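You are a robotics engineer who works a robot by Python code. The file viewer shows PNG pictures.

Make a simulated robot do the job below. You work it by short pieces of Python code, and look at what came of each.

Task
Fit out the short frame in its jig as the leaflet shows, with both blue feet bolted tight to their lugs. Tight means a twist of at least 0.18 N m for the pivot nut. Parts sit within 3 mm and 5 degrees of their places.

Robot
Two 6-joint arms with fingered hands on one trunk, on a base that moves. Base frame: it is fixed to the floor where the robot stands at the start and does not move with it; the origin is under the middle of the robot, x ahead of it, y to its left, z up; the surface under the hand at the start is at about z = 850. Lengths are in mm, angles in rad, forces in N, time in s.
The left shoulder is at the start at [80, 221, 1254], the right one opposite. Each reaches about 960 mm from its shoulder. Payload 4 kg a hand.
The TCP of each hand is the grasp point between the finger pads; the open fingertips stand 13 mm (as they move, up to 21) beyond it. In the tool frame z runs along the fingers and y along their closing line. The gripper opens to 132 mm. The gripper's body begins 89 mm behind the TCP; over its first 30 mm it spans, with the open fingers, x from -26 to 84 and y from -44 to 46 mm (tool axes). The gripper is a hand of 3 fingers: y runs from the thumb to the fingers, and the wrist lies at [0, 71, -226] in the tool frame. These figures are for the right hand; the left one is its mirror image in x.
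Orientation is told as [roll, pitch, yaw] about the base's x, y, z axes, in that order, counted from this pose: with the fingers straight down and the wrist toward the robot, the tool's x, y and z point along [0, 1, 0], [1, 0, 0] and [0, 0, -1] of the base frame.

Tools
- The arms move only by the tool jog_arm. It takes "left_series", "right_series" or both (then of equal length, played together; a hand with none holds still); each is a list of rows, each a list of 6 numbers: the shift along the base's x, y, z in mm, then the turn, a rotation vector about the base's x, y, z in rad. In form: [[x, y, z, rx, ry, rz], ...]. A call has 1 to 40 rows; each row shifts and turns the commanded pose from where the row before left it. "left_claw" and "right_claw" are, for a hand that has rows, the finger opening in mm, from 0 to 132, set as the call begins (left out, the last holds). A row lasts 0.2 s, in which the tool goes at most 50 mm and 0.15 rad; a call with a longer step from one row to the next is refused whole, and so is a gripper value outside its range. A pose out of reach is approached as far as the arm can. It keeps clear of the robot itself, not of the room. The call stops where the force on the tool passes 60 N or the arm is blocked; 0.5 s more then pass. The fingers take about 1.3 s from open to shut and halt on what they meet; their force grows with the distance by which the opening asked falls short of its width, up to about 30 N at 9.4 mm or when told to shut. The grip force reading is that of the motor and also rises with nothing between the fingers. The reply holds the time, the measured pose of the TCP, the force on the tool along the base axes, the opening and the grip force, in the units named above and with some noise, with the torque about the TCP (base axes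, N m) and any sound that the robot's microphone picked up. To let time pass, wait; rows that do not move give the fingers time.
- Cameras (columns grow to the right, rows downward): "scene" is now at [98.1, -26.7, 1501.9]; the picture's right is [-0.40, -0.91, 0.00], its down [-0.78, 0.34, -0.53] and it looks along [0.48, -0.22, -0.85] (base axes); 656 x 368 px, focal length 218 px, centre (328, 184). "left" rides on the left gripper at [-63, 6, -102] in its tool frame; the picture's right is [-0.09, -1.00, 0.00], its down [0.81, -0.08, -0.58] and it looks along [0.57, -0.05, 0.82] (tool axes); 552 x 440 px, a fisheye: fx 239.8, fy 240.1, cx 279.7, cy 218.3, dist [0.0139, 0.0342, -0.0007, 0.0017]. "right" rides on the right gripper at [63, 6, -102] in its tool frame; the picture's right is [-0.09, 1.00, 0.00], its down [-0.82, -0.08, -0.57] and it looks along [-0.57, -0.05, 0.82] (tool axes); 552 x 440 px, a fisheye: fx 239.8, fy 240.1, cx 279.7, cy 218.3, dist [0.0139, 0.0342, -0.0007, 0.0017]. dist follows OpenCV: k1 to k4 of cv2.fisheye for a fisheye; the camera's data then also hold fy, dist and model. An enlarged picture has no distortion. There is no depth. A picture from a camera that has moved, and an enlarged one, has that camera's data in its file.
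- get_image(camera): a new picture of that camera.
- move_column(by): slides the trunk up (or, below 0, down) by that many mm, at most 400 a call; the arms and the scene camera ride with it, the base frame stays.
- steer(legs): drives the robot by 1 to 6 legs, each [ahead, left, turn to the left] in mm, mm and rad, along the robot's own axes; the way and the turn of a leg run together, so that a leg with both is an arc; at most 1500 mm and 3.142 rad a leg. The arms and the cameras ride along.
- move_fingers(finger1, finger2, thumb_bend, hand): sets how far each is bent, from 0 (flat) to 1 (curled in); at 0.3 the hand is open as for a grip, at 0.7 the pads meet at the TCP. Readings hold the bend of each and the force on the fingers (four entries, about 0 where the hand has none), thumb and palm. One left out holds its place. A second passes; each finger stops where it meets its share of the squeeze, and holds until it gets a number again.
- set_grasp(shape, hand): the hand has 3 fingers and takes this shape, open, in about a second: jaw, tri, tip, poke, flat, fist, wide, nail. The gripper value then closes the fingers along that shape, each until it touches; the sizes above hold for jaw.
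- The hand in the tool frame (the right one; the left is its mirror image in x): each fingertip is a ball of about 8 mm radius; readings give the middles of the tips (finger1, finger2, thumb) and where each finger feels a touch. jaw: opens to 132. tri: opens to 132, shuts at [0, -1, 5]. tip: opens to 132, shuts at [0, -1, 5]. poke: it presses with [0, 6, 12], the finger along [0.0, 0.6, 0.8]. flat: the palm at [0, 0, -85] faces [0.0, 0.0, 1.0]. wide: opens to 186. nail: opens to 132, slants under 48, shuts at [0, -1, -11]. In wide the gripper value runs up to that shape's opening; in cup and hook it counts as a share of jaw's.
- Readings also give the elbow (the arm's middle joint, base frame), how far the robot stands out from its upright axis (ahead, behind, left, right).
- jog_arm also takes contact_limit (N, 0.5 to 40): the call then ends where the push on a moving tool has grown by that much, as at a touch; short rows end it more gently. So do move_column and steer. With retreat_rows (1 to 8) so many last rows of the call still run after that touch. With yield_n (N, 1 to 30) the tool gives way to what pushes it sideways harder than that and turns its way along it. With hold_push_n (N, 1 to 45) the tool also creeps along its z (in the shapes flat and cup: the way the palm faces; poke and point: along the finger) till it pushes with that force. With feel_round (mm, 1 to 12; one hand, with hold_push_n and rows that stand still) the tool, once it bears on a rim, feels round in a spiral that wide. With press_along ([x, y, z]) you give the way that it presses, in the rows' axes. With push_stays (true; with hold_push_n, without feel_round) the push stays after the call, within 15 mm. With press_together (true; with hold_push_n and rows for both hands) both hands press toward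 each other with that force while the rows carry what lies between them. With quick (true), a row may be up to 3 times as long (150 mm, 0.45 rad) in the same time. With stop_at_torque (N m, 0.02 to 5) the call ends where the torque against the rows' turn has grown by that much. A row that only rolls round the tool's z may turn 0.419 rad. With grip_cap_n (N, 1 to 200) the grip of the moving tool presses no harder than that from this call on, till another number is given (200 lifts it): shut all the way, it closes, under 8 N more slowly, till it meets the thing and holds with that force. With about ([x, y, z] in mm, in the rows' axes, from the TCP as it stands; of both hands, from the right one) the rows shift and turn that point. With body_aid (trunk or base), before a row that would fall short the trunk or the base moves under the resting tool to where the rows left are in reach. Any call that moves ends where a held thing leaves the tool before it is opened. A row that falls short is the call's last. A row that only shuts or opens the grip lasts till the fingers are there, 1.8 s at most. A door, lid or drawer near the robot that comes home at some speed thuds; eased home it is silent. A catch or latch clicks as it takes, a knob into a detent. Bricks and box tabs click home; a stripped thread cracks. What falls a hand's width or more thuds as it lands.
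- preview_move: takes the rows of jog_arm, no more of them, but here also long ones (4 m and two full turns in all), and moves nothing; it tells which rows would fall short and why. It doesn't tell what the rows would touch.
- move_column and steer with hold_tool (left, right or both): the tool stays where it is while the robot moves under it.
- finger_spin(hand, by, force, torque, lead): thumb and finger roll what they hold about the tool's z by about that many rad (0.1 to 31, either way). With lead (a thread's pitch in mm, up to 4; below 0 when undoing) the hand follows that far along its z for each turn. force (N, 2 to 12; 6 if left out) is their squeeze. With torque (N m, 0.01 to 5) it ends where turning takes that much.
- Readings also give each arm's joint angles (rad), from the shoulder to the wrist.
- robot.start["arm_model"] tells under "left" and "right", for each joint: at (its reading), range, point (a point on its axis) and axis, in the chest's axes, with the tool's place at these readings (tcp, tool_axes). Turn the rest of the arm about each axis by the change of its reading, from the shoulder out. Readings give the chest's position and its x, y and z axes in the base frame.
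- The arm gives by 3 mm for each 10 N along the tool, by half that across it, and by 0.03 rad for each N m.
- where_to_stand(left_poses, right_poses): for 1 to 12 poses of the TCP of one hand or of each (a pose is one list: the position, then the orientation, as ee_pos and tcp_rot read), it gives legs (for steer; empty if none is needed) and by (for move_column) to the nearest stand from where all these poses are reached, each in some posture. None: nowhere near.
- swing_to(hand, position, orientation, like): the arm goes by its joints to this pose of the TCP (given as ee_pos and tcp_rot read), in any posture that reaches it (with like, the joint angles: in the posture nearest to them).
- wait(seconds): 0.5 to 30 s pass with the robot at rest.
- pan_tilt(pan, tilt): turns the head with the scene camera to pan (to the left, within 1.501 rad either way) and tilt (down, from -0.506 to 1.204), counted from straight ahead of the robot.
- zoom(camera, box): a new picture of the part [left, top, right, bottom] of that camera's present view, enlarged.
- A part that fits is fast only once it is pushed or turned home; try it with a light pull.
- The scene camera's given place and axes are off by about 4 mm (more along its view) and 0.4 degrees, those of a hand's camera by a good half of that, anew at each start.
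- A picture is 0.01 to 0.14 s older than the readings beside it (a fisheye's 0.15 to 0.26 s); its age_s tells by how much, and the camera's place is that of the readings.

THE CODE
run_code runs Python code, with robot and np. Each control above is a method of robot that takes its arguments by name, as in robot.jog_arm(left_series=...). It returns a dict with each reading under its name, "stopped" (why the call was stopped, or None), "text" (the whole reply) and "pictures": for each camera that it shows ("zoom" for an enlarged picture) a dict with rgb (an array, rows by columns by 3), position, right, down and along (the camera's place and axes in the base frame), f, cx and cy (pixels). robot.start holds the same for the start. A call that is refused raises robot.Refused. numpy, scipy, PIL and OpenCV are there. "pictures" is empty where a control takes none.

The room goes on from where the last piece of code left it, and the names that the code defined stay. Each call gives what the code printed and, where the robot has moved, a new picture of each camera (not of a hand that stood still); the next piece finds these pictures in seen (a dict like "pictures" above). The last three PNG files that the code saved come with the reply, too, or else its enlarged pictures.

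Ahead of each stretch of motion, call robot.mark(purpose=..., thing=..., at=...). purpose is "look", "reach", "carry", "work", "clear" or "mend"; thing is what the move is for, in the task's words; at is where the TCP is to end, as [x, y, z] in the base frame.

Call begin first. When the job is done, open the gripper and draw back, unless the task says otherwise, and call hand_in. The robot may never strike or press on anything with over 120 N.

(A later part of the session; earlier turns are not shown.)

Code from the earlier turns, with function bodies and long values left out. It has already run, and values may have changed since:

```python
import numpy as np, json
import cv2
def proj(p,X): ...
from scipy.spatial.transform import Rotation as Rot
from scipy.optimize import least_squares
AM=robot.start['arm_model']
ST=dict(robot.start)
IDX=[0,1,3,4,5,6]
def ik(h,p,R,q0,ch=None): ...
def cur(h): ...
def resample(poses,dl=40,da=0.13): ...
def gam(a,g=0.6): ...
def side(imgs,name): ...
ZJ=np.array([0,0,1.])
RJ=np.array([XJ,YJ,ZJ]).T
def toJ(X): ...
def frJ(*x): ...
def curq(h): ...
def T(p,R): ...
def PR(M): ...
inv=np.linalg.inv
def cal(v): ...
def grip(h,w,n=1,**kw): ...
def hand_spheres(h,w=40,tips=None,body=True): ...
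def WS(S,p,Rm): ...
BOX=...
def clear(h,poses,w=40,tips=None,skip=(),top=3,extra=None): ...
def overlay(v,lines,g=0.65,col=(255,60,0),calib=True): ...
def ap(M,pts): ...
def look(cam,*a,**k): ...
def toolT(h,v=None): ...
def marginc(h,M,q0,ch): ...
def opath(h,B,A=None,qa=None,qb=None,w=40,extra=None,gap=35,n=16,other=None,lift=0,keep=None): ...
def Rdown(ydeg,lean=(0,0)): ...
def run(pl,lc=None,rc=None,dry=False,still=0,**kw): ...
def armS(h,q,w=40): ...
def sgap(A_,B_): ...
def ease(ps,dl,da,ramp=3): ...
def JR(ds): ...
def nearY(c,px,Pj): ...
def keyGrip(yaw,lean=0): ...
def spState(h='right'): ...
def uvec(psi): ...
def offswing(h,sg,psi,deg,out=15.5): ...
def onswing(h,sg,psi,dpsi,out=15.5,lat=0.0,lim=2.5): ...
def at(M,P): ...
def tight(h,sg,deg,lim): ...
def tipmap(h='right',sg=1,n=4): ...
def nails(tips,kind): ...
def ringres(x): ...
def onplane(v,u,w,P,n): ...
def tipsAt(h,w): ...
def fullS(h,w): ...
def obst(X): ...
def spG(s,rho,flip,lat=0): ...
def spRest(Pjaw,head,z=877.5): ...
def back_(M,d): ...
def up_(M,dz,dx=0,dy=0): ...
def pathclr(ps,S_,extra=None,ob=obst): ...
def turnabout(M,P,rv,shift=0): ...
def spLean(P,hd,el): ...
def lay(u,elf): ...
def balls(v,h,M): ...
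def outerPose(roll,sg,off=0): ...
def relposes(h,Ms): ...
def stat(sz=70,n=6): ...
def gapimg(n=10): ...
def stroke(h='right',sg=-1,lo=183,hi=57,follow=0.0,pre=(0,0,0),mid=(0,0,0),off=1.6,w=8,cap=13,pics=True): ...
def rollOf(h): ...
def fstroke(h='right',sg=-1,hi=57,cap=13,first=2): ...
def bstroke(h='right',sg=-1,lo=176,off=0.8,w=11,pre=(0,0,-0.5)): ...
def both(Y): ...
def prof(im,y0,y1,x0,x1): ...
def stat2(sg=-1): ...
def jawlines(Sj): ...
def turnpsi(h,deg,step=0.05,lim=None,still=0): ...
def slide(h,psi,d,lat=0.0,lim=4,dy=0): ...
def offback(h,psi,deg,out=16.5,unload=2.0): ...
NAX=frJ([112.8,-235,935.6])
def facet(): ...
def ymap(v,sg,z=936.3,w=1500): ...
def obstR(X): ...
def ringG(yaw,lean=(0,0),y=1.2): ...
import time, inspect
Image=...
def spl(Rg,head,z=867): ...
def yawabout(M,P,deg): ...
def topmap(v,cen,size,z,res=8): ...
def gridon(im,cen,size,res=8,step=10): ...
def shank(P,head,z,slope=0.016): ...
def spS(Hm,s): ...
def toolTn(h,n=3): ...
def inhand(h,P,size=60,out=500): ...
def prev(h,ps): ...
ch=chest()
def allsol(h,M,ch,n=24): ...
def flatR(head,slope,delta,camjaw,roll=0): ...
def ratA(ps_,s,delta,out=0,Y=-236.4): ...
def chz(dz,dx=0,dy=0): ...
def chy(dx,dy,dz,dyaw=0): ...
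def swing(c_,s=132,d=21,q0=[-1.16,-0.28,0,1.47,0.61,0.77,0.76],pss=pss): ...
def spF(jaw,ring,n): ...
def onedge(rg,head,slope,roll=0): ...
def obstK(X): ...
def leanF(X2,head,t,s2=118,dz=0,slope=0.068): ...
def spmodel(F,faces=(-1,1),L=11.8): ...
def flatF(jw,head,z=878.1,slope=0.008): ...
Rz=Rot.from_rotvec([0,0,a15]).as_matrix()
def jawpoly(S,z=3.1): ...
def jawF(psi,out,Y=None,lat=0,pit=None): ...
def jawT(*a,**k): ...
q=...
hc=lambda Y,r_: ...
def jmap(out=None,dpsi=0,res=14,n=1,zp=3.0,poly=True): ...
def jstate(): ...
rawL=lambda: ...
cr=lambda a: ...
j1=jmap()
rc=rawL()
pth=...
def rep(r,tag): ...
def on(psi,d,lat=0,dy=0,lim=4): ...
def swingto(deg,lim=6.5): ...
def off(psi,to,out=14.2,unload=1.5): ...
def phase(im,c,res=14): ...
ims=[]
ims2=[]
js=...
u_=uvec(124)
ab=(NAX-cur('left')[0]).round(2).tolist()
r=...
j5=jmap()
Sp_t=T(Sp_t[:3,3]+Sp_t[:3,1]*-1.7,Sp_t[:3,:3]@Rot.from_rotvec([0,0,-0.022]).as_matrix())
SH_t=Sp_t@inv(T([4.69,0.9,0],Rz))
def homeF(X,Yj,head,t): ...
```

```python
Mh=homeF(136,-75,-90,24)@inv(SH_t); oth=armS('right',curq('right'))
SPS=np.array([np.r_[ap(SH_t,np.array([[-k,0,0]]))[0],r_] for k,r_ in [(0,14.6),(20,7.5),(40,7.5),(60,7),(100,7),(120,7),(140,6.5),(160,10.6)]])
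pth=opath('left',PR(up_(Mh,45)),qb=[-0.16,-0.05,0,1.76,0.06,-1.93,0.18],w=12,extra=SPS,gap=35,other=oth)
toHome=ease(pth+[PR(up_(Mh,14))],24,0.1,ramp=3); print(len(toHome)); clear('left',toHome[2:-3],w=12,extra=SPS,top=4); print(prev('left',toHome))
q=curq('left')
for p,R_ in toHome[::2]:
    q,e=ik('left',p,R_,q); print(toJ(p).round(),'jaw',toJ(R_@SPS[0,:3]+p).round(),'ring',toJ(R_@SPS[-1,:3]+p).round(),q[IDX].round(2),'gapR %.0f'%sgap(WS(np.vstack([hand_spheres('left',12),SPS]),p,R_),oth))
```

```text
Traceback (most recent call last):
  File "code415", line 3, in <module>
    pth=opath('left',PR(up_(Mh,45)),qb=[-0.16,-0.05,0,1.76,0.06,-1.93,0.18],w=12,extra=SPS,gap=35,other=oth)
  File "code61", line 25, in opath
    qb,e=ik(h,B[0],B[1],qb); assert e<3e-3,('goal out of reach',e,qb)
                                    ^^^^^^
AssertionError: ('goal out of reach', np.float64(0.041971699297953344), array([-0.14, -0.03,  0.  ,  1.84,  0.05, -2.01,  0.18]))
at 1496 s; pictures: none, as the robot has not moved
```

```python
Mh=homeF(136,-75,-90,25)@inv(SH_t); Mh1=up_(homeF(136,-75,-90,35)@inv(SH_t),45); Mh2=up_(homeF(136,-75,-90,28)@inv(SH_t),14)
pth=opath('left',PR(Mh1),qb=[-0.16,-0.05,0,1.76,0.06,-1.93,0.18],w=12,extra=SPS,gap=35,other=oth)
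toHome=ease(pth+[PR(Mh2)],24,0.1,ramp=3); print(len(toHome)); clear('left',toHome[2:-3],w=12,extra=SPS,top=4); print(prev('left',toHome))
q=curq('left')
for i,(p,R_) in enumerate(toHome):
    q,e=ik('left',p,R_,q)
    if i%2==0: print(toJ(p).round(),'jaw',toJ(R_@SPS[0,:3]+p).round(),'ring',toJ(R_@SPS[-1,:3]+p).round(),q[IDX].round(2),'gapR %.0f'%sgap(WS(np.vstack([hand_spheres('left',12),SPS]),p,R_),oth))
```

```text
39
 clear left [('footR', (20.5, 0, 53)), ('earR', (20.7, 0, 53)), ('key', (24.1, 33, 28)), ('caps', (25.5, 33, 36))]
[]
[  42. -219. 1016.] jaw [  94. -219.  971.] ring [ -27. -227. 1075.] [-0.14 -0.22  1.51 -0.92  1.15 -1.31] gapR 32
[  46. -213. 1017.] jaw [  95. -212.  969.] ring [ -20. -223. 1080.] [-0.14 -0.24  1.52 -0.9   1.1  -1.28] gapR 38
[  58. -201. 1020.] jaw [  99. -198.  965.] ring [   2. -213. 1092.] [-0.13 -0.27  1.56 -0.85  0.97 -1.21] gapR 52
[  75. -187. 1023.] jaw [ 107. -184.  962.] ring [  34. -199. 1104.] [-0.13 -0.31  1.6  -0.79  0.8  -1.12] gapR 67
[  93. -175. 1025.] jaw [ 115. -174.  960.] ring [  66. -184. 1112.] [-0.14 -0.33  1.64 -0.74  0.64 -1.04] gapR 76
[ 114. -162. 1026.] jaw [ 125. -166.  958.] ring [ 102. -165. 1117.] [-0.16 -0.34  1.67 -0.68  0.45 -0.94] gapR 85
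[ 132. -150. 1025.] jaw [ 134. -160.  957.] ring [ 133. -146. 1117.] [-0.18 -0.34  1.7  -0.63  0.27 -0.86] gapR 91
[ 148. -139. 1022.] jaw [ 141. -154.  956.] ring [ 161. -126. 1112.] [-0.2  -0.34  1.73 -0.58  0.1  -0.78] gapR 97
[ 162. -126. 1016.] jaw [ 147. -149.  953.] ring [ 187. -102. 1101.] [-0.22 -0.34  1.77 -0.52 -0.09 -0.69] gapR 104
[ 172. -113. 1009.] jaw [ 151. -144.  952.] ring [ 205.  -79. 1087.] [-0.24 -0.34  1.8  -0.46 -0.27 -0.6 ] gapR 110
[ 179. -100. 1001.] jaw [ 154. -138.  950.] ring [ 219.  -54. 1070.] [-0.25 -0.33  1.84 -0.4  -0.46 -0.51] gapR 116
[183. -88. 993.] jaw [ 156. -133.  950.] ring [ 226.  -32. 1051.] [-0.26 -0.32  1.87 -0.35 -0.64 -0.43] gapR 122
[184. -74. 984.] jaw [ 157. -127.  949.] ring [ 228.   -8. 1030.] [-0.26 -0.31  1.9  -0.29 -0.84 -0.34] gapR 128
[183. -62. 976.] jaw [ 158. -120.  949.] ring [ 224.   11. 1011.] [-0.26 -0.29  1.93 -0.23 -1.02 -0.25] gapR 135
[178. -51. 967.] jaw [ 157. -113.  948.] ring [215.  30. 991.] [-0.25 -0.26  1.95 -0.18 -1.2  -0.17] gapR 142
[170. -38. 957.] jaw [ 154. -103.  945.] ring [199.  48. 971.] [-0.23 -0.22  1.96 -0.12 -1.4  -0.07] gapR 151
[159. -26. 948.] jaw [150. -94. 941.] ring [179.  63. 953.] [-0.21 -0.19  1.96 -0.07 -1.57  0.02] gapR 160
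[144. -13. 936.] jaw [142. -82. 932.] ring [152.  78. 935.] [-0.18 -0.15  1.94 -0.01 -1.75  0.13] gapR 172
[133.  -7. 914.] jaw [136. -75. 911.] ring [136.  85. 911.] [-0.16 -0.09  1.86  0.03 -1.87  0.18] gapR 176
[134.  -7. 897.] jaw [136. -75. 894.] ring [136.  85. 894.] [-0.15 -0.05  1.78  0.04 -1.89  0.18] gapR 174
at 1498 s; pictures: scene
```

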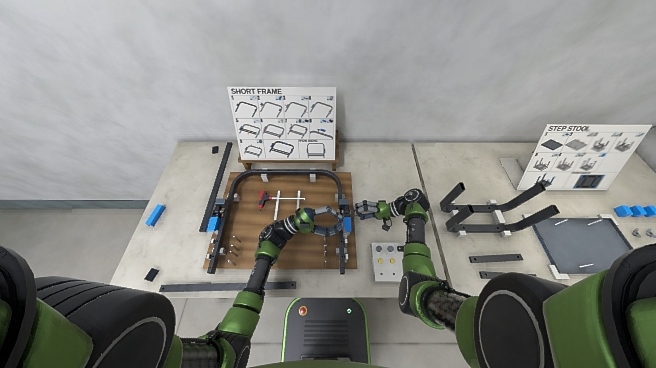

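```python
robot.mark(purpose='carry',thing='spanner',at=Mh[:3,3].round().tolist())
r=run({'left':toHome},still=1); print(r['left_fingertips'],r['left_finger forces'])
Mt=toolT('left'); print('tool-plan',(RJ.T@(Mt[:3,3]-Mh2[:3,3])).round(1)); vs=look('scene',frJ([130,0,885]),230,800,n=1)
side([jmap(),rawL(),overlay(vs,spmodel(Mt@SH_t,(1,)))],'a.png')
```

```text
left: 38 rows, ik err 0.0000, margins [1.61 0.12 0.6  1.94 0.11 1.69], end q [-0.15 -0.05  0.    1.78  0.04 -1.89  0.18], elbow zmin 1109
t=1508.1 stop=None
 left J[133.2, -6.0, 896.8] F(J)[0.5, 0.2, -0.8] T(J)[0.02, -0.02, -0.02] w 9.9 gf 14.6 q [-0.15, -0.06, 1.8, 0.04, -1.9, 0.18]
  >> stops so far: 1
  left J [133.2  -6.  896.8]  miss(J) [-0.5  0.6 -0. ] rot miss [ 2.  5. -2.]
[[-12.2, 12.8, 4.9], [12.3, 12.9, 4.7], [-0.3, -13.7, 3.6]] [6.7, 6.5, 0.0, 0.0, 13.7, 0.0]
tool-plan [0.  0.4 0.3]
at 1510 s; pictures: scene, left, a.png
```

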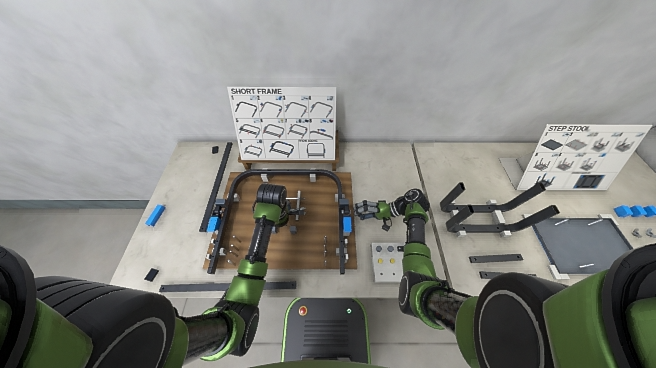

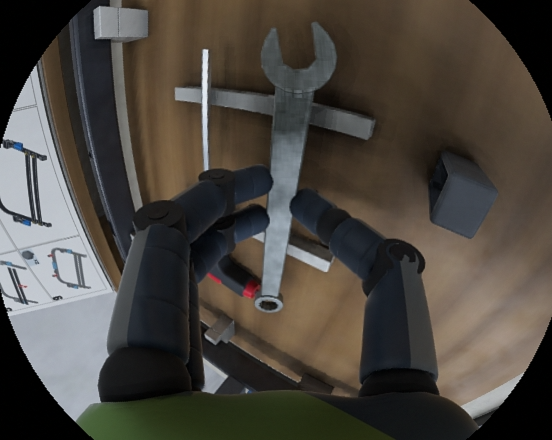

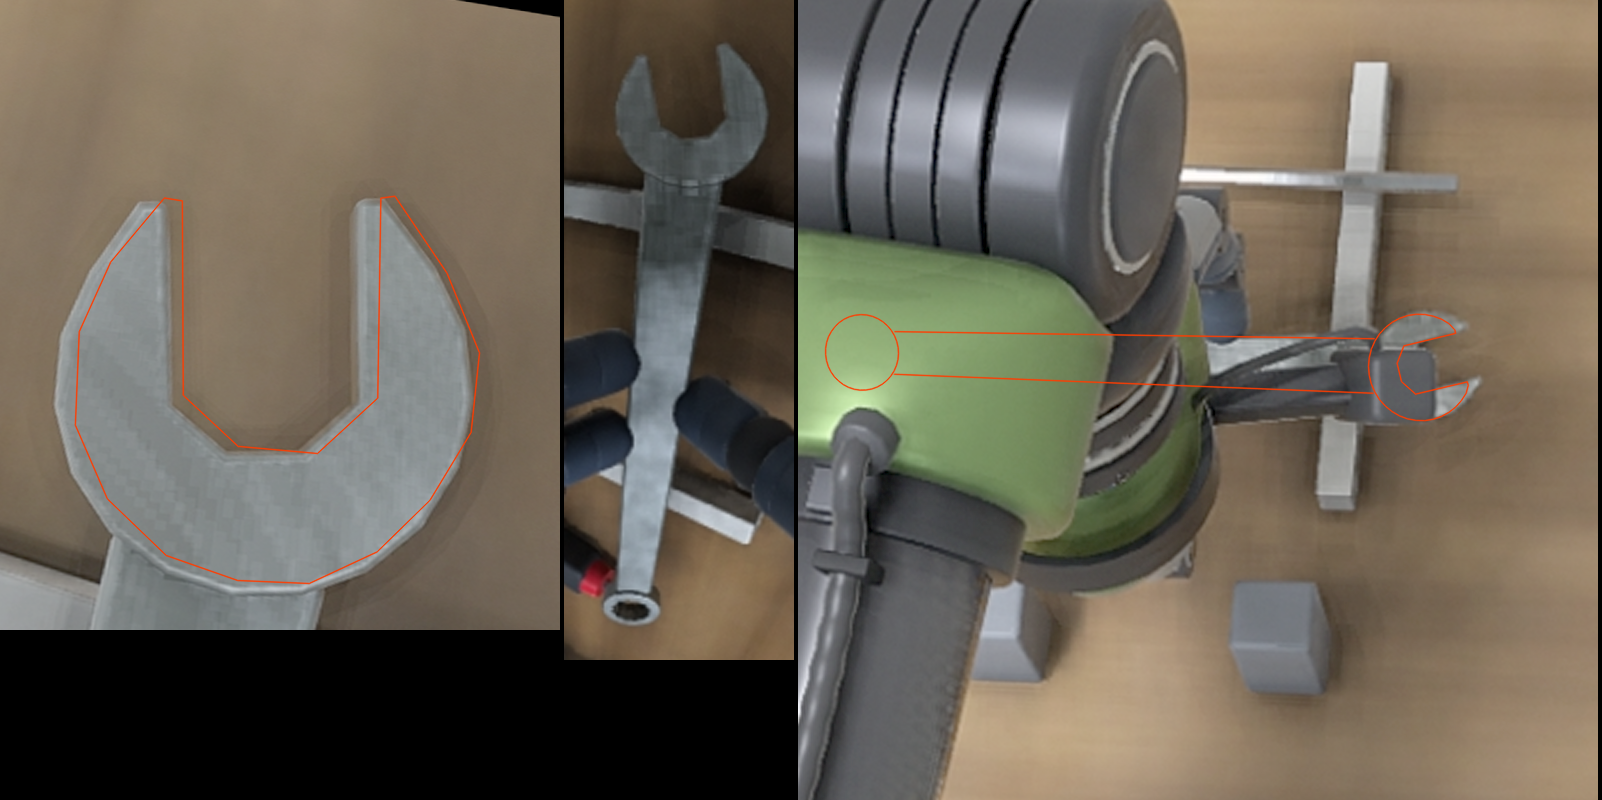

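```python
ps=relposes('left',[up_(Mh,4,0,-1),up_(Mh,-0.5,0,-1)]); ps=resample(ps,3,0.03)
r=run({'left':ps},contact_limit=2.5); Mt=toolT('left'); print('tool-plan',(RJ.T@(Mt[:3,3]-Mh[:3,3])).round(1))
if (RJ.T@(Mt[:3,3]-Mh[:3,3]))[2]<2.5:
    robot.mark(purpose='clear',thing='spanner',at=up_(Mh1,10)[:3,3].round().tolist())
    r=grip('left',22,1)
    ps=ease(relposes('left',[up_(Mh,8,-2,0),up_(Mh2,10,-4,0),up_(Mh1,15,-10,0)]),22,0.08,ramp=2); r=run({'left':ps},contact_limit=None) if False else run({'left':ps})
v=look('left',frJ([136,-10,878]),230,900,n=1); side([gridon(topmap(v,(150,-5),220,878,4),(150,-5),220,4,20)],'a.png')
```

```text
left: 6 rows, ik err 0.0000, margins [1.72 0.41 0.78 2.81 0.09 2.83], end q [-0.15 -0.02  0.    1.72  0.05 -1.91  0.18], elbow zmin 1110
t=1514.6 stop=None
 left J[133.5, -7.9, 883.2] F(J)[-0.0, 0.3, 1.4] T(J)[0.04, 0.05, -0.05] w 10.2 gf 13.8 q [-0.15, -0.03, 1.74, 0.05, -1.92, 0.18]
  >> stops so far: 1
  left J [133.5  -7.9 883.2]  miss(J) [ 0.2 -0.6  1.4] rot miss [ 0. -3. -3.]
tool-plan [-0.2 -1.6  0.8]
t=1516.7 stop=None
 left J[133.4, -8.2, 883.5] F(J)[2.1, 0.4, 4.6] T(J)[0.03, 0.03, 0.0] w 23.4 gf 0.1 q [-0.15, -0.03, 1.74, 0.05, -1.92, 0.18]
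  >> stops so far: 1
  tips [[-11.8, 19.6, 4.9], [12.1, 19.0, 5.6], [0.6, -18.8, 3.1]] forces [0.0, 0.0, 0.0, 0.0, 4.5, 0.0]
 left: 5 rows, ik err 0.0000, margins [1.7  0.32 0.58 2.81 0.08 2.81], end q [-0.17 -0.14  0.    1.99  0.02 -1.88  0.19], elbow zmin 1109
t=1519.2 stop=None
 left J[122.1, -5.5, 941.1] F(J)[-0.5, 0.4, 0.2] T(J)[0.01, -0.03, -0.03] w 22.5 gf 0.2 q [-0.16, -0.15, 2.0, 0.03, -1.89, 0.19]
  >> stops so far: 1
  left J [122.1  -5.5 941.1]  miss(J) [-1.   0.8 -1.7] rot miss [-5.  6.  2.]
at 1520 s; pictures: scene, left, a.png
```

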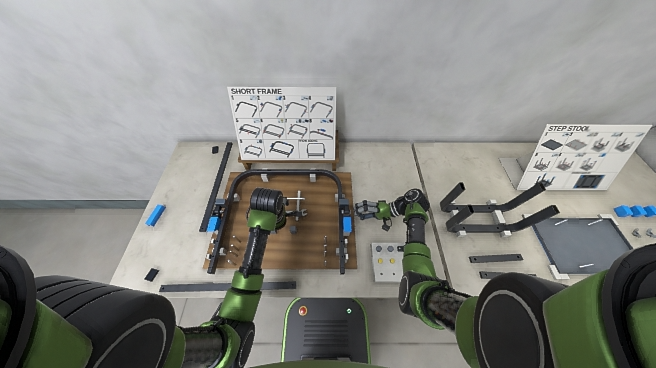

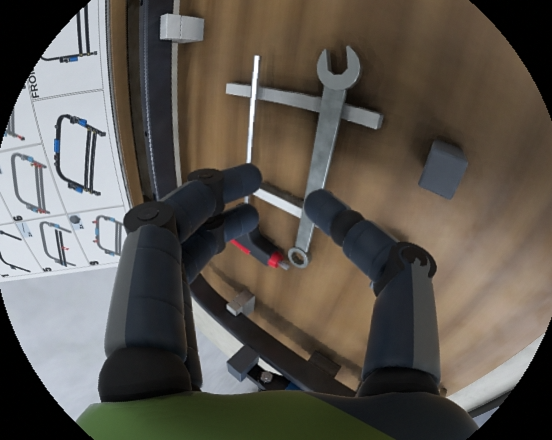

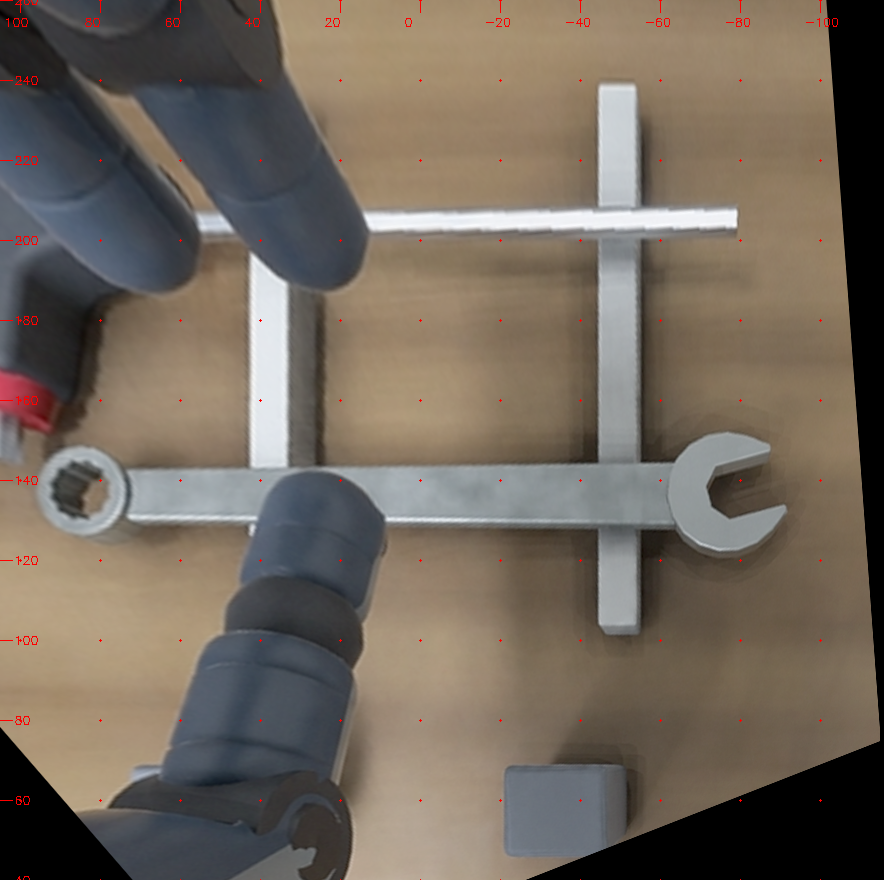

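```python
BOX['spanner']=([120,-92,860],[153,97,884])
ims=[]
for box in([228,84,284,128],[282,84,338,128],[230,116,286,164],[282,116,338,164]):
    z=robot.zoom(camera='scene',box=box)['pictures']['zoom']; ims.append(z['rgb']); print(z['rgb'].shape)
H=lambda a,w=950:cv2.resize(a,(w,int(a.shape[0]*w/a.shape[1])),interpolation=cv2.INTER_CUBIC)
side([H(ims[0]),H(ims[1])],'a.png'); side([H(ims[2]),H(ims[3])],'b.png')
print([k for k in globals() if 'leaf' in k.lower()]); import glob; print(glob.glob('*.png')[:60])
```

```text
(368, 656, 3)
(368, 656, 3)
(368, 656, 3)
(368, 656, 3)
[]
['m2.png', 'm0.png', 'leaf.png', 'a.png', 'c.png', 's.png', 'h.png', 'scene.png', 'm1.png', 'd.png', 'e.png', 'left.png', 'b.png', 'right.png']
at 1523 s; pictures: a.png, b.png
```

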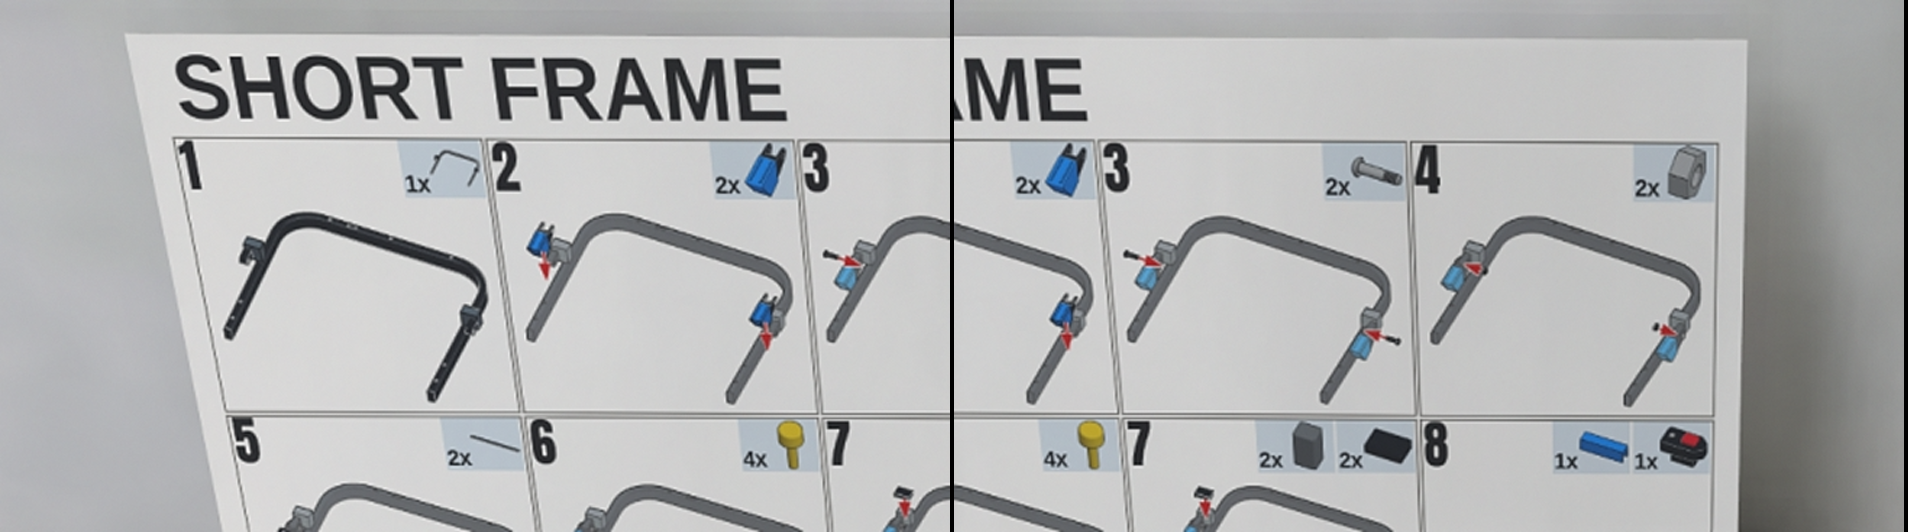

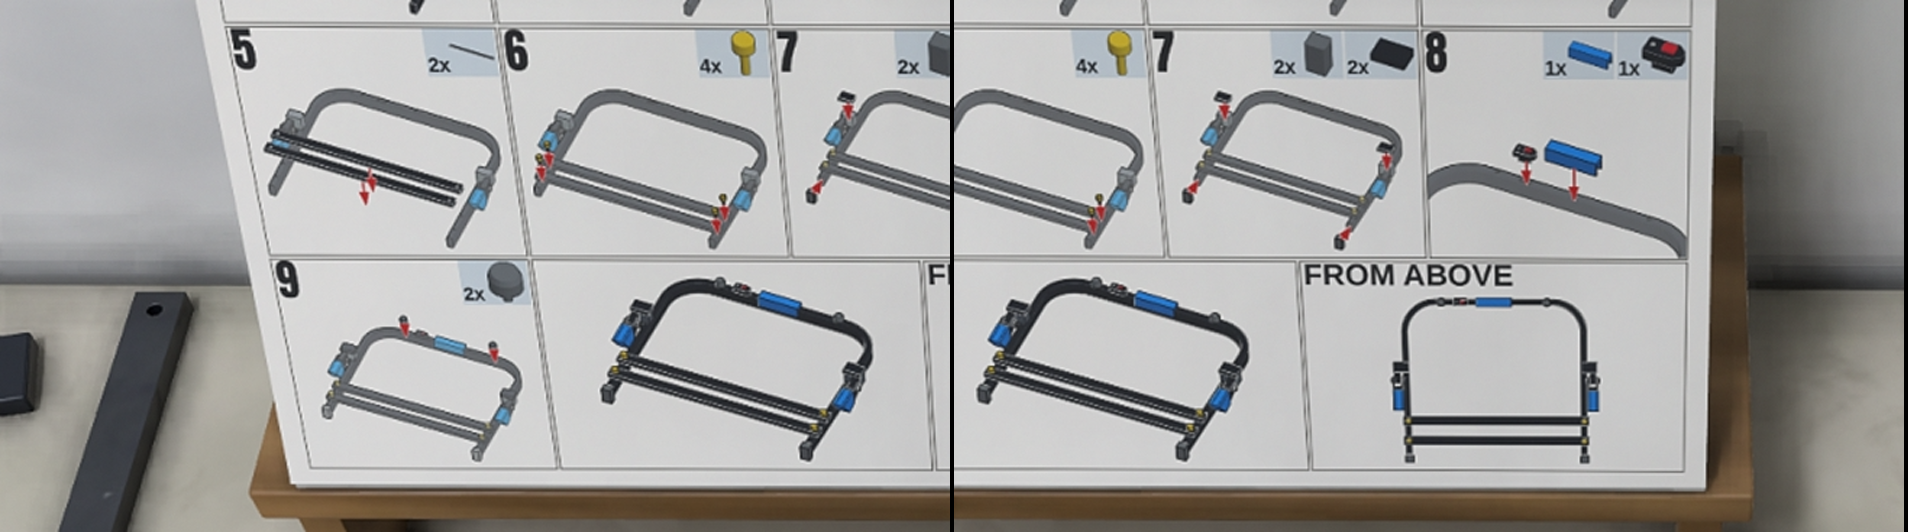

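```python
L1=[look('scene',frJ(p),s_,480,n=3) for p,s_ in(([500,405,855],90),([-100,485,855],90),([150,565,862],150),([-60,-420,880],170))]
side([gam(v['rgb'],0.6) for v in L1],'a.png')
L2=[look('scene',frJ(p),s_,480,n=3) for p,s_ in(([-141,-52,858],70),([-152,410,858],70),([71,337,858],70),([533,338,858],70))]
side([gam(v['rgb'],0.55) for v in L2],'b.png')
L3=[look('scene',frJ(p),s_,640,n=3) for p,s_ in(([600*0+385,0,1000],10),)]
lf=Image.open('leaf.png'); print(lf.size); lf.thumbnail((1900,1500)); lf.save('c.png')
```

```text
(1680, 1296)
at 1537 s; pictures: a.png, b.png, c.png
```

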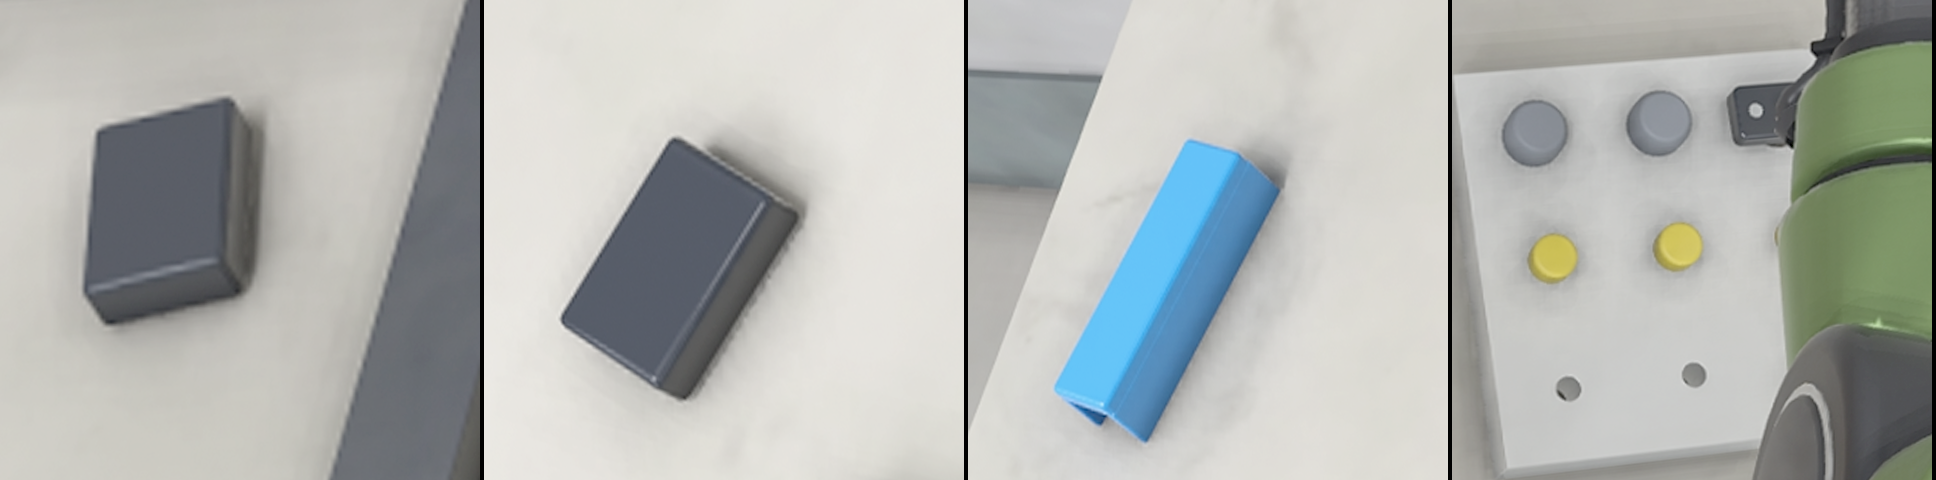

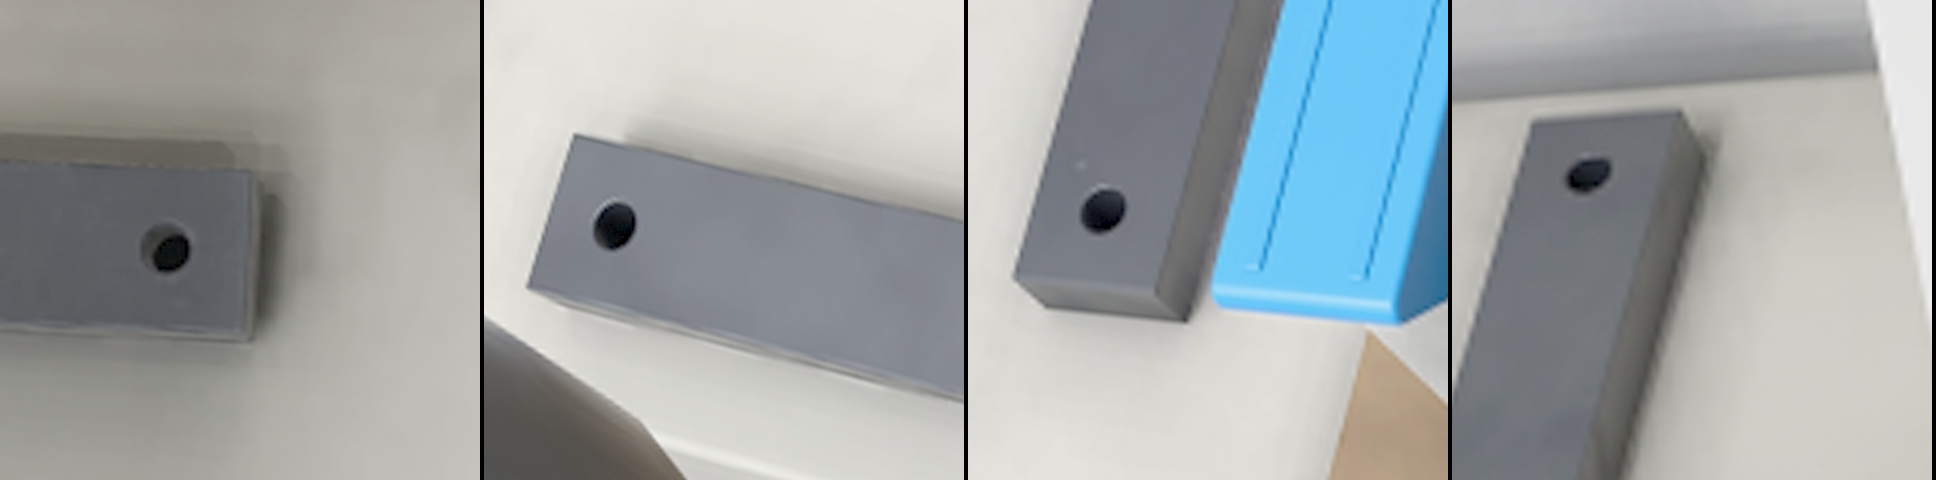

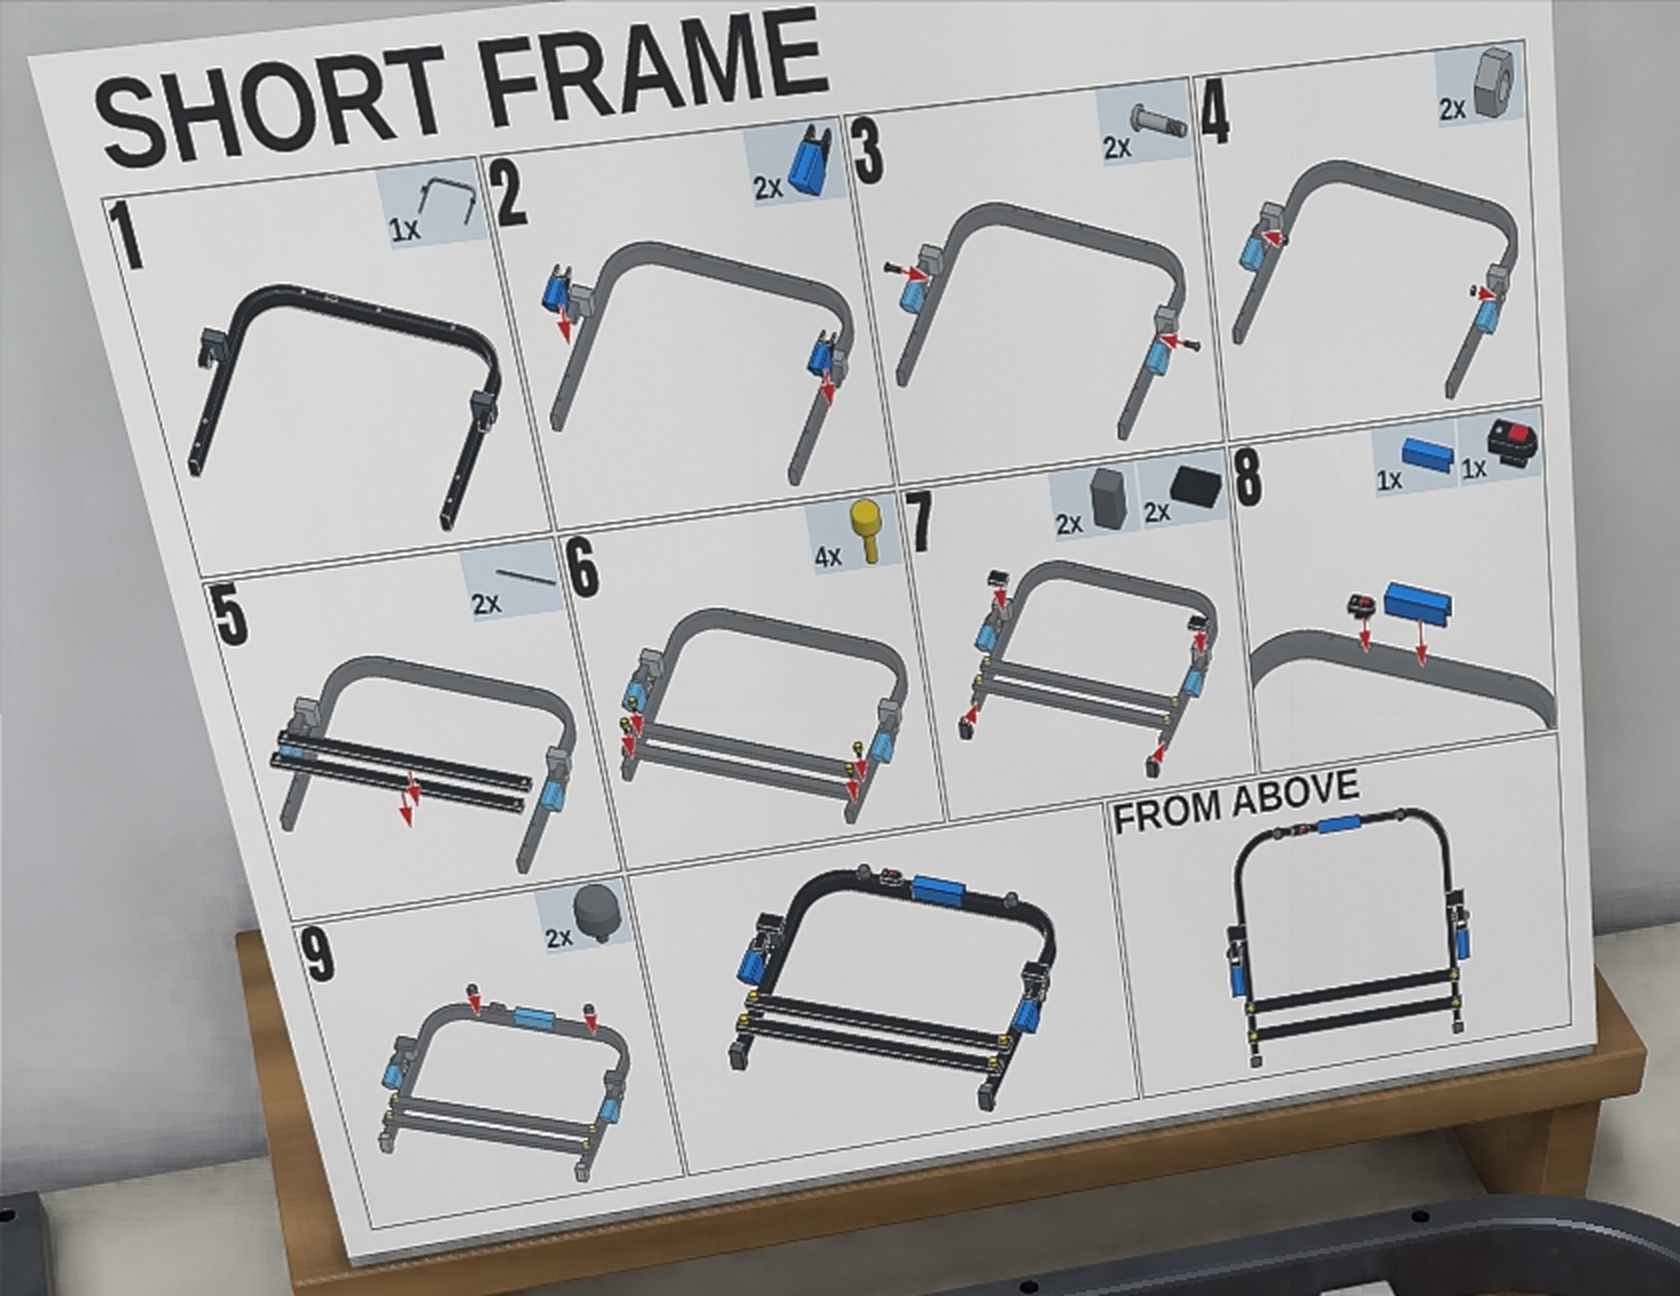

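```python
def boxpts(p,idx,z0=849.5):
    X,Y,a,L,W,Hh=p; a=np.radians(a); u_=np.array([np.cos(a),np.sin(a),0]); w_=np.array([-np.sin(a),np.cos(a),0])
    return [frJ(np.array([X,Y,z0])+u_*i*L/2+w_*j*W/2+[0,0,k*Hh]) for i,j,k in idx]
def fitbox(obs,p0,z0=849.5,fix={}):
    fr_=[i for i in range(6) if i not in fix]
    def full(x): p=np.array(p0,float); p[fr_]=x; [p.__setitem__(k,v) for k,v in fix.items()]; return p
    def f(x): return np.concatenate([(np.array([proj(cal(v),X) for X in boxpts(full(x),idx,z0)])-np.array(px)).ravel() for v,idx,px in obs])
    s=least_squares(f,np.array(p0,float)[fr_]); return full(s.x).round(1),np.abs(s.fun).max().round(1)
print('pad1',fitbox([(L1[0],[(1,1,1),(1,-1,1),(-1,-1,1),(-1,1,1),(-1,1,0),(-1,-1,0),(1,-1,0)],[(97,128),(233,97),(219,263),(84,291),(104,324),(244,294),(253,120)])],[500,405,0,40,27,10]))
print('pad2',fitbox([(L1[1],[(1,1,1),(1,-1,1),(-1,-1,1),(-1,1,1),(1,-1,0),(-1,-1,0)],[(193,135),(285,196),(175,385),(76,321),(316,215),(202,402)])],[-100,485,-20,40,27,10]))
print('grip',fitbox([(L1[2],[(1,1,1),(1,-1,1),(-1,-1,1),(-1,1,1),(1,-1,0),(-1,-1,0)],[(219,139),(273,152),(142,411),(86,388),(312,190),(178,442)])],[150,565,0,90,22,25]))
print('bar2',fitbox([(L2[0],[(-1,-1,1),(-1,1,1),(-1,1,0)],[(250,171),(246,331),(252,342)]),(L2[1],[(1,-1,1),(1,1,1)],[(90,134),(44,287)])],[-146,179,91,482,25,12],fix={5:12}))
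print('bar1',fitbox([(L2[2],[(-1,1,1),(-1,-1,1),(-1,1,0),(-1,-1,0)],[(45,278),(189,289),(76,308),(220,321)]),(L2[3],[(1,1,1),(1,-1,1),(1,-1,0)],[(82,121),(228,112),(253,156)])],[302,337,0,482,25,12]))
```

```text
pad1 (array([499.1, 403.8,  11.8,  41.6,  27.6,   9. ]), np.float64(4.7))
pad2 (array([-105.8,  474. ,  -15.2,   40.4,   26.6,   10.4]), np.float64(2.8))
grip (array([129.4, 553.1,  -9.9,  89.3,  23.4,  22.9]), np.float64(2.5))
bar2 (array([-146.5,  178.7,   91.4,  484.5,   23.3,   12. ]), np.float64(2.9))
bar1 (array([302.6, 337.9,   0.2, 485.3,  23.6,  10.6]), np.float64(3.5))
at 1537 s; pictures: none, as the robot has not moved
```

```python
print([l for l in ST['text'].split('\n') if 'stands out' in l or 'robot x' in l])
def chA(X,Y,z,yw=0): return (frJ([X,Y,z]),Rot.from_rotvec(ZJ*np.radians(yw)).as_matrix()@ch[1])
def reach(h,P,yaw,c_,lean=(0,0)):
    M=T(frJ(P),Rdown(yaw,lean)); sh=toJ(c_[0]+c_[1]@np.array(AM[h]['point'][1])); ad=np.arctan2(P[1]-sh[1],P[0]-sh[0]); rel_=(np.radians(yaw)-ad+np.pi)%(2*np.pi)-np.pi
    best=(-9,None)
    for q6 in(rel_,rel_*0.9):
        m,q=marginc(h,M,[np.clip(ad,-1.8,1.8),0.1,0,1.5,0.5*np.sin(rel_),-1.4,q6],c_)
        if m>best[0]: best=(m,q)
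    return best
tasks=[('bar1 pick','left',[302,338,865],[270,90]),('bar X0','left',[0,0,938],[180,0]),('bar X0 hi','left',[0,0,985],[180,0]),('bar2 pick','right',[-146,179,865],[181]),('bar2 pick','left',[-146,179,865],[181,1]),('bar X-55','right',[-55,0,938],[180]),('bar X-55 hi','right',[-55,0,985],[180]),
('pin near','right',[-105,-464,888],[90,270,180]),('pin far','right',[-59,-374,888],[90,270,180]),('hole R','right',[-55,-230,975],[90,270,180]),('hole L','right',[0,230,975],[90,270,180]),
('capR pick','left',[62,-37,895],[90,270]),('capR put','left',[-125,-230,920],[90,270]),('capL pick','right',[62,37,895],[90,270]),('capL put','right',[-125,230,920],[90,270]),('capR put','right',[-125,-230,920],[90,270]),
('pad2','left',[-106,474,865],[75,255,165]),('pad2','right',[-106,474,865],[75,255,165]),('blockR','left',[147,-243,975],[180,90,270]),('blockR','right',[147,-243,975],[180,90,270]),('grip','left',[129,553,872],[80,260]),('topC','left',[323,0,935],[180,0]),('switch','right',[-14,-464,890],[180,90,270]),('top85','right',[323,85,940],[180,90,270])]
stands=[(-400,0,1500),(-440,0,1500),(-440,60,1520),(-350,172,1560),(-420,120,1540)]
for nm,h,P,ys in tasks: print('%-11s %-5s'%(nm,h),ys,' | '.join(' '.join('%5.2f'%max(-0.99,reach(h,P,y,chA(*s_))[0]) for y in ys) for s_ in stands))
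```

```text
['robot x, y, heading: [70.0, -363.5, -0.138]', 'stands out: [528.0, 290.0, 303.0, 391.0]']
bar1 pick   left  [270, 90] -0.99 -0.99 | -0.99 -0.99 | -0.99 -0.99 | -0.99 -0.82 | -0.99 -0.99
bar X0      left  [180, 0]  0.34 -0.99 |  0.42 -0.99 |  0.52 -0.99 |  0.62  0.07 |  0.61 -0.46
bar X0 hi   left  [180, 0]  0.36 -0.99 |  0.45 -0.99 |  0.54 -0.99 |  0.61 -0.59 |  0.61 -0.99
bar2 pick   right [181] -0.99 | -0.99 | -0.99 | -0.99 | -0.99
bar2 pick   left  [181, 1] -0.99 -0.99 | -0.99 -0.99 | -0.81 -0.99 |  0.08  0.14 |  0.02 -0.41
bar X-55    right [180] -0.99 | -0.99 | -0.99 | -0.99 | -0.99
bar X-55 hi right [180] -0.99 | -0.99 | -0.99 | -0.99 | -0.99
pin near    right [90, 270, 180]  0.18 -0.99 -0.99 |  0.27 -0.99 -0.99 |  0.37 -0.99 -0.99 |  0.47 -0.58  0.42 |  0.46 -0.36 -0.99
pin far     right [90, 270, 180]  0.18 -0.57 -0.99 |  0.28 -0.18 -0.99 |  0.34 -0.21 -0.99 |  0.35 -0.29 -0.99 |  0.38 -0.12 -0.99
hole R      right [90, 270, 180]  0.04  0.01 -0.99 |  0.05  0.02 -0.99 |  0.22 -0.44 -0.99 |  0.09 -0.99 -0.99 |  0.23 -0.99 -0.99
hole L      right [90, 270, 180] -0.99  0.58 -0.99 | -0.20  0.65 -0.99 | -0.99  0.71 -0.99 | -0.99  0.36 -0.99 | -0.99  0.59 -0.99
capR pick   left  [90, 270]  0.58  0.01 |  0.66  0.09 |  0.77  0.20 |  0.80 -0.82 |  0.80 -0.49
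capR put    left  [90, 270]  0.40 -0.99 |  0.49 -0.99 |  0.47 -0.33 |  0.31 -0.99 |  0.44 -0.99
capL pick   right [90, 270]  0.01  0.59 |  0.09  0.66 |  0.14  0.62 |  0.22  0.35 |  0.19  0.55
capL put    right [90, 270] -0.99  0.40 | -0.99  0.49 | -0.99  0.51 | -0.99  0.13 | -0.99  0.35
capR put    right [90, 270] -0.13  0.00 |  0.10  0.11 |  0.07  0.03 | -0.72 -0.99 |  0.04 -0.48
pad2        left  [75, 255, 165] -0.99  0.17  0.27 | -0.99  0.25  0.33 | -0.97  0.17  0.21 |  0.07 -0.99 -0.99 | -0.11  0.08  0.08
pad2        right [75, 255, 165] -0.99 -0.99 -0.99 | -0.99 -0.99 -0.99 | -0.99 -0.99 -0.99 | -0.99 -0.95 -0.12 | -0.99 -0.99 -0.99
blockR      left  [180, 90, 270]  0.63  0.62 -0.99 |  0.38  0.31 -0.99 | -0.99 -0.99 -0.99 | -0.99 -0.99 -0.99 | -0.99 -0.99 -0.99
blockR      right [180, 90, 270] -0.99  0.17  0.11 | -0.99  0.21  0.16 | -0.99  0.32  0.15 | -0.99  0.52  0.03 | -0.99  0.43  0.12
grip        left  [80, 260] -0.49  0.84 | -0.99  0.64 | -0.74  0.71 |  0.22  0.54 |  0.22  0.77
topC        left  [180, 0]  0.39 -0.99 | -0.61 -0.99 | -0.99 -0.99 | -0.99 -0.99 | -0.99 -0.99
switch      right [180, 90, 270] -0.99  0.38 -0.89 | -0.99  0.48 -0.32 | -0.99  0.56  0.03 | -0.99  0.62  0.04 | -0.99  0.63  0.12
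top85       right [180, 90, 270] -0.99 -0.99 -0.99 | -0.99 -0.99 -0.99 | -0.99 -0.99 -0.99 | -0.99 -0.80  0.15 | -0.99 -0.99 -0.99
at 1537 s; pictures: none, as the robot has not moved
```

```python
def reach(h,P,yaw,c_,lean=(0,0),M=None):
    M=T(frJ(P),Rdown(yaw,lean)) if M is None else M; P=toJ(M[:3,3]); sh=toJ(c_[0]+c_[1]@np.array(AM[h]['point'][1])); ad=np.arctan2(P[1]-sh[1],P[0]-sh[0]); rel_=(np.radians(yaw)-ad+np.pi)%(2*np.pi)-np.pi
    best=(-9,None); s_=1 if h=='left' else -1
    for q1 in(ad,-ad):
        for sg in(1,-1):
            m,q=marginc(h,M,[np.clip(q1,-1.8,1.8),0.1,0,1.5,sg*0.5*np.sin(rel_),-1.4,sg*rel_*0.95],c_)
            if m>best[0] and q[5]<0: best=(m,q)
            if best[0]>0.05: return best
    return best
print(reach('right',[62,37,895],270,chA(-400,0,1500)),reach('left',[62,-37,895],90,chA(-400,0,1500)))
Zs=[1200,1260,1320,1380,1440,1500,1580]; t0=time.time()
tasks=[('bar1 pick','left',[302,338,865],[270]),('bar put','left',[0,0,985],[180]),('bar put2','left',[-55,0,985],[180]),('bar2 pick','right',[-146,179,865],[181]),('bar2 pick','left',[-146,179,865],[181]),('bar put2','right',[-55,0,985],[180]),
('pin','right',[-105,-464,888],[90,270,180]),('hole R','right',[-55,-230,975],[90,270]),('hole L','right',[0,230,975],[90,270,180]),
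('capR put','left',[-125,-230,920],[90]),('capL put','right',[-125,230,920],[270]),
('pad1','left',[499,404,865],[192,102]),('pad2','left',[-106,474,865],[255,165]),('blockR','left',[147,-243,975],[180,90]),('blockL','left',[147,243,975],[180,90,270]),('grip','left',[129,553,872],[260]),('topC','left',[323,0,935],[180]),('top85','right',[323,85,940],[180,270]),('top135','right',[323,135,940],[180,270])]
stands=[(-380,0),(-420,40),(-350,100),(-330,172)]
for nm,h,P,ys in tasks:
    for y in ys: print('%-10s %-5s %3d  '%(nm,h,y),' | '.join(''.join('#' if m>0.2 else '+' if m>0.06 else '.' for z in Zs for m in[reach(h,P,y,chA(*s_,z))[0]]) for s_ in stands))
print(time.time()-t0)
```

```text
(0.59, [-0.45, 0.13, 0.0, 1.52, 0.63, -1.35, 1.97]) (0.58, [-0.45, 0.12, 0.0, 1.52, 0.64, -1.35, 1.97])
bar1 pick  left  270   ++###.. | +###... | ..+###. | ...+##.
bar put    left  180   ..+#### | ..+#### | ...+### | ...+###
bar put2   left  180   ...+##+ | ...#### | ...+### | ...+###
bar2 pick  right 181   ..+#### | .+##### | ..+#### | ..++..+
bar2 pick  left  181   ....... | ....... | ....... | ..+...+
bar put2   right 180   ...+##+ | ..++##+ | ....... | .......
pin        right  90   .++++++ | .+##### | .###### | +++####
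pin        right 270   ....... | ....... | ....... | ......+
pin        right 180   ..+#++# | .+##### | ..+#### | ..+####
hole R     right  90   ......+ | .....+# | ....+.. | ....+..
hole R     right 270   ......+ | ......+ | ....... | .......
hole L     right  90   ......+ | ......+ | ....... | .......
hole L     right 270   .+##### | .+##### | ..+#### | ..+####
hole L     right 180   .++#### | .++#### | ..+#### | ...+###
capR put   left   90   +++#### | +###### | .++++## | ..++++#
capL put   right 270   +++#### | .###### | .+##### | ..+++++
pad1       left  192   ....... | ....... | ....... | ++.....
pad1       left  102   ....... | ....... | ....... | .......
pad2       left  255   .+#++++ | .+#++++ | ....... | .......
pad2       left  165   ..+#### | .+##### | ....... | .......
blockR     left  180   ####### | #####.. | #####.. | #+.....
blockR     left   90   ####### | #####+. | ######. | ####...
blockL     left  180   ....... | ....... | .....++ | ..++###
blockL     left   90   .....+# | .....+# | ....+## | ....+##
blockL     left  270   .....+# | .....+# | ......+ | ......+
grip       left  260   ####### | ####### | +###### | .+#####
topC       left  180   ++####. | #####.. | ######. | #####..
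top85      right 180   #####+. | #####.. | +++#### | ..++++#
top85      right 270   ####... | ###.... | ++####. | ..+####
top135     right 180   #####.. | ####... | +#####+ | ++++###
top135     right 270   ###.... | #+..... | +#####. | .+####+
118.89394664764404
at 1537 s; pictures: none, as the robot has not moved
```

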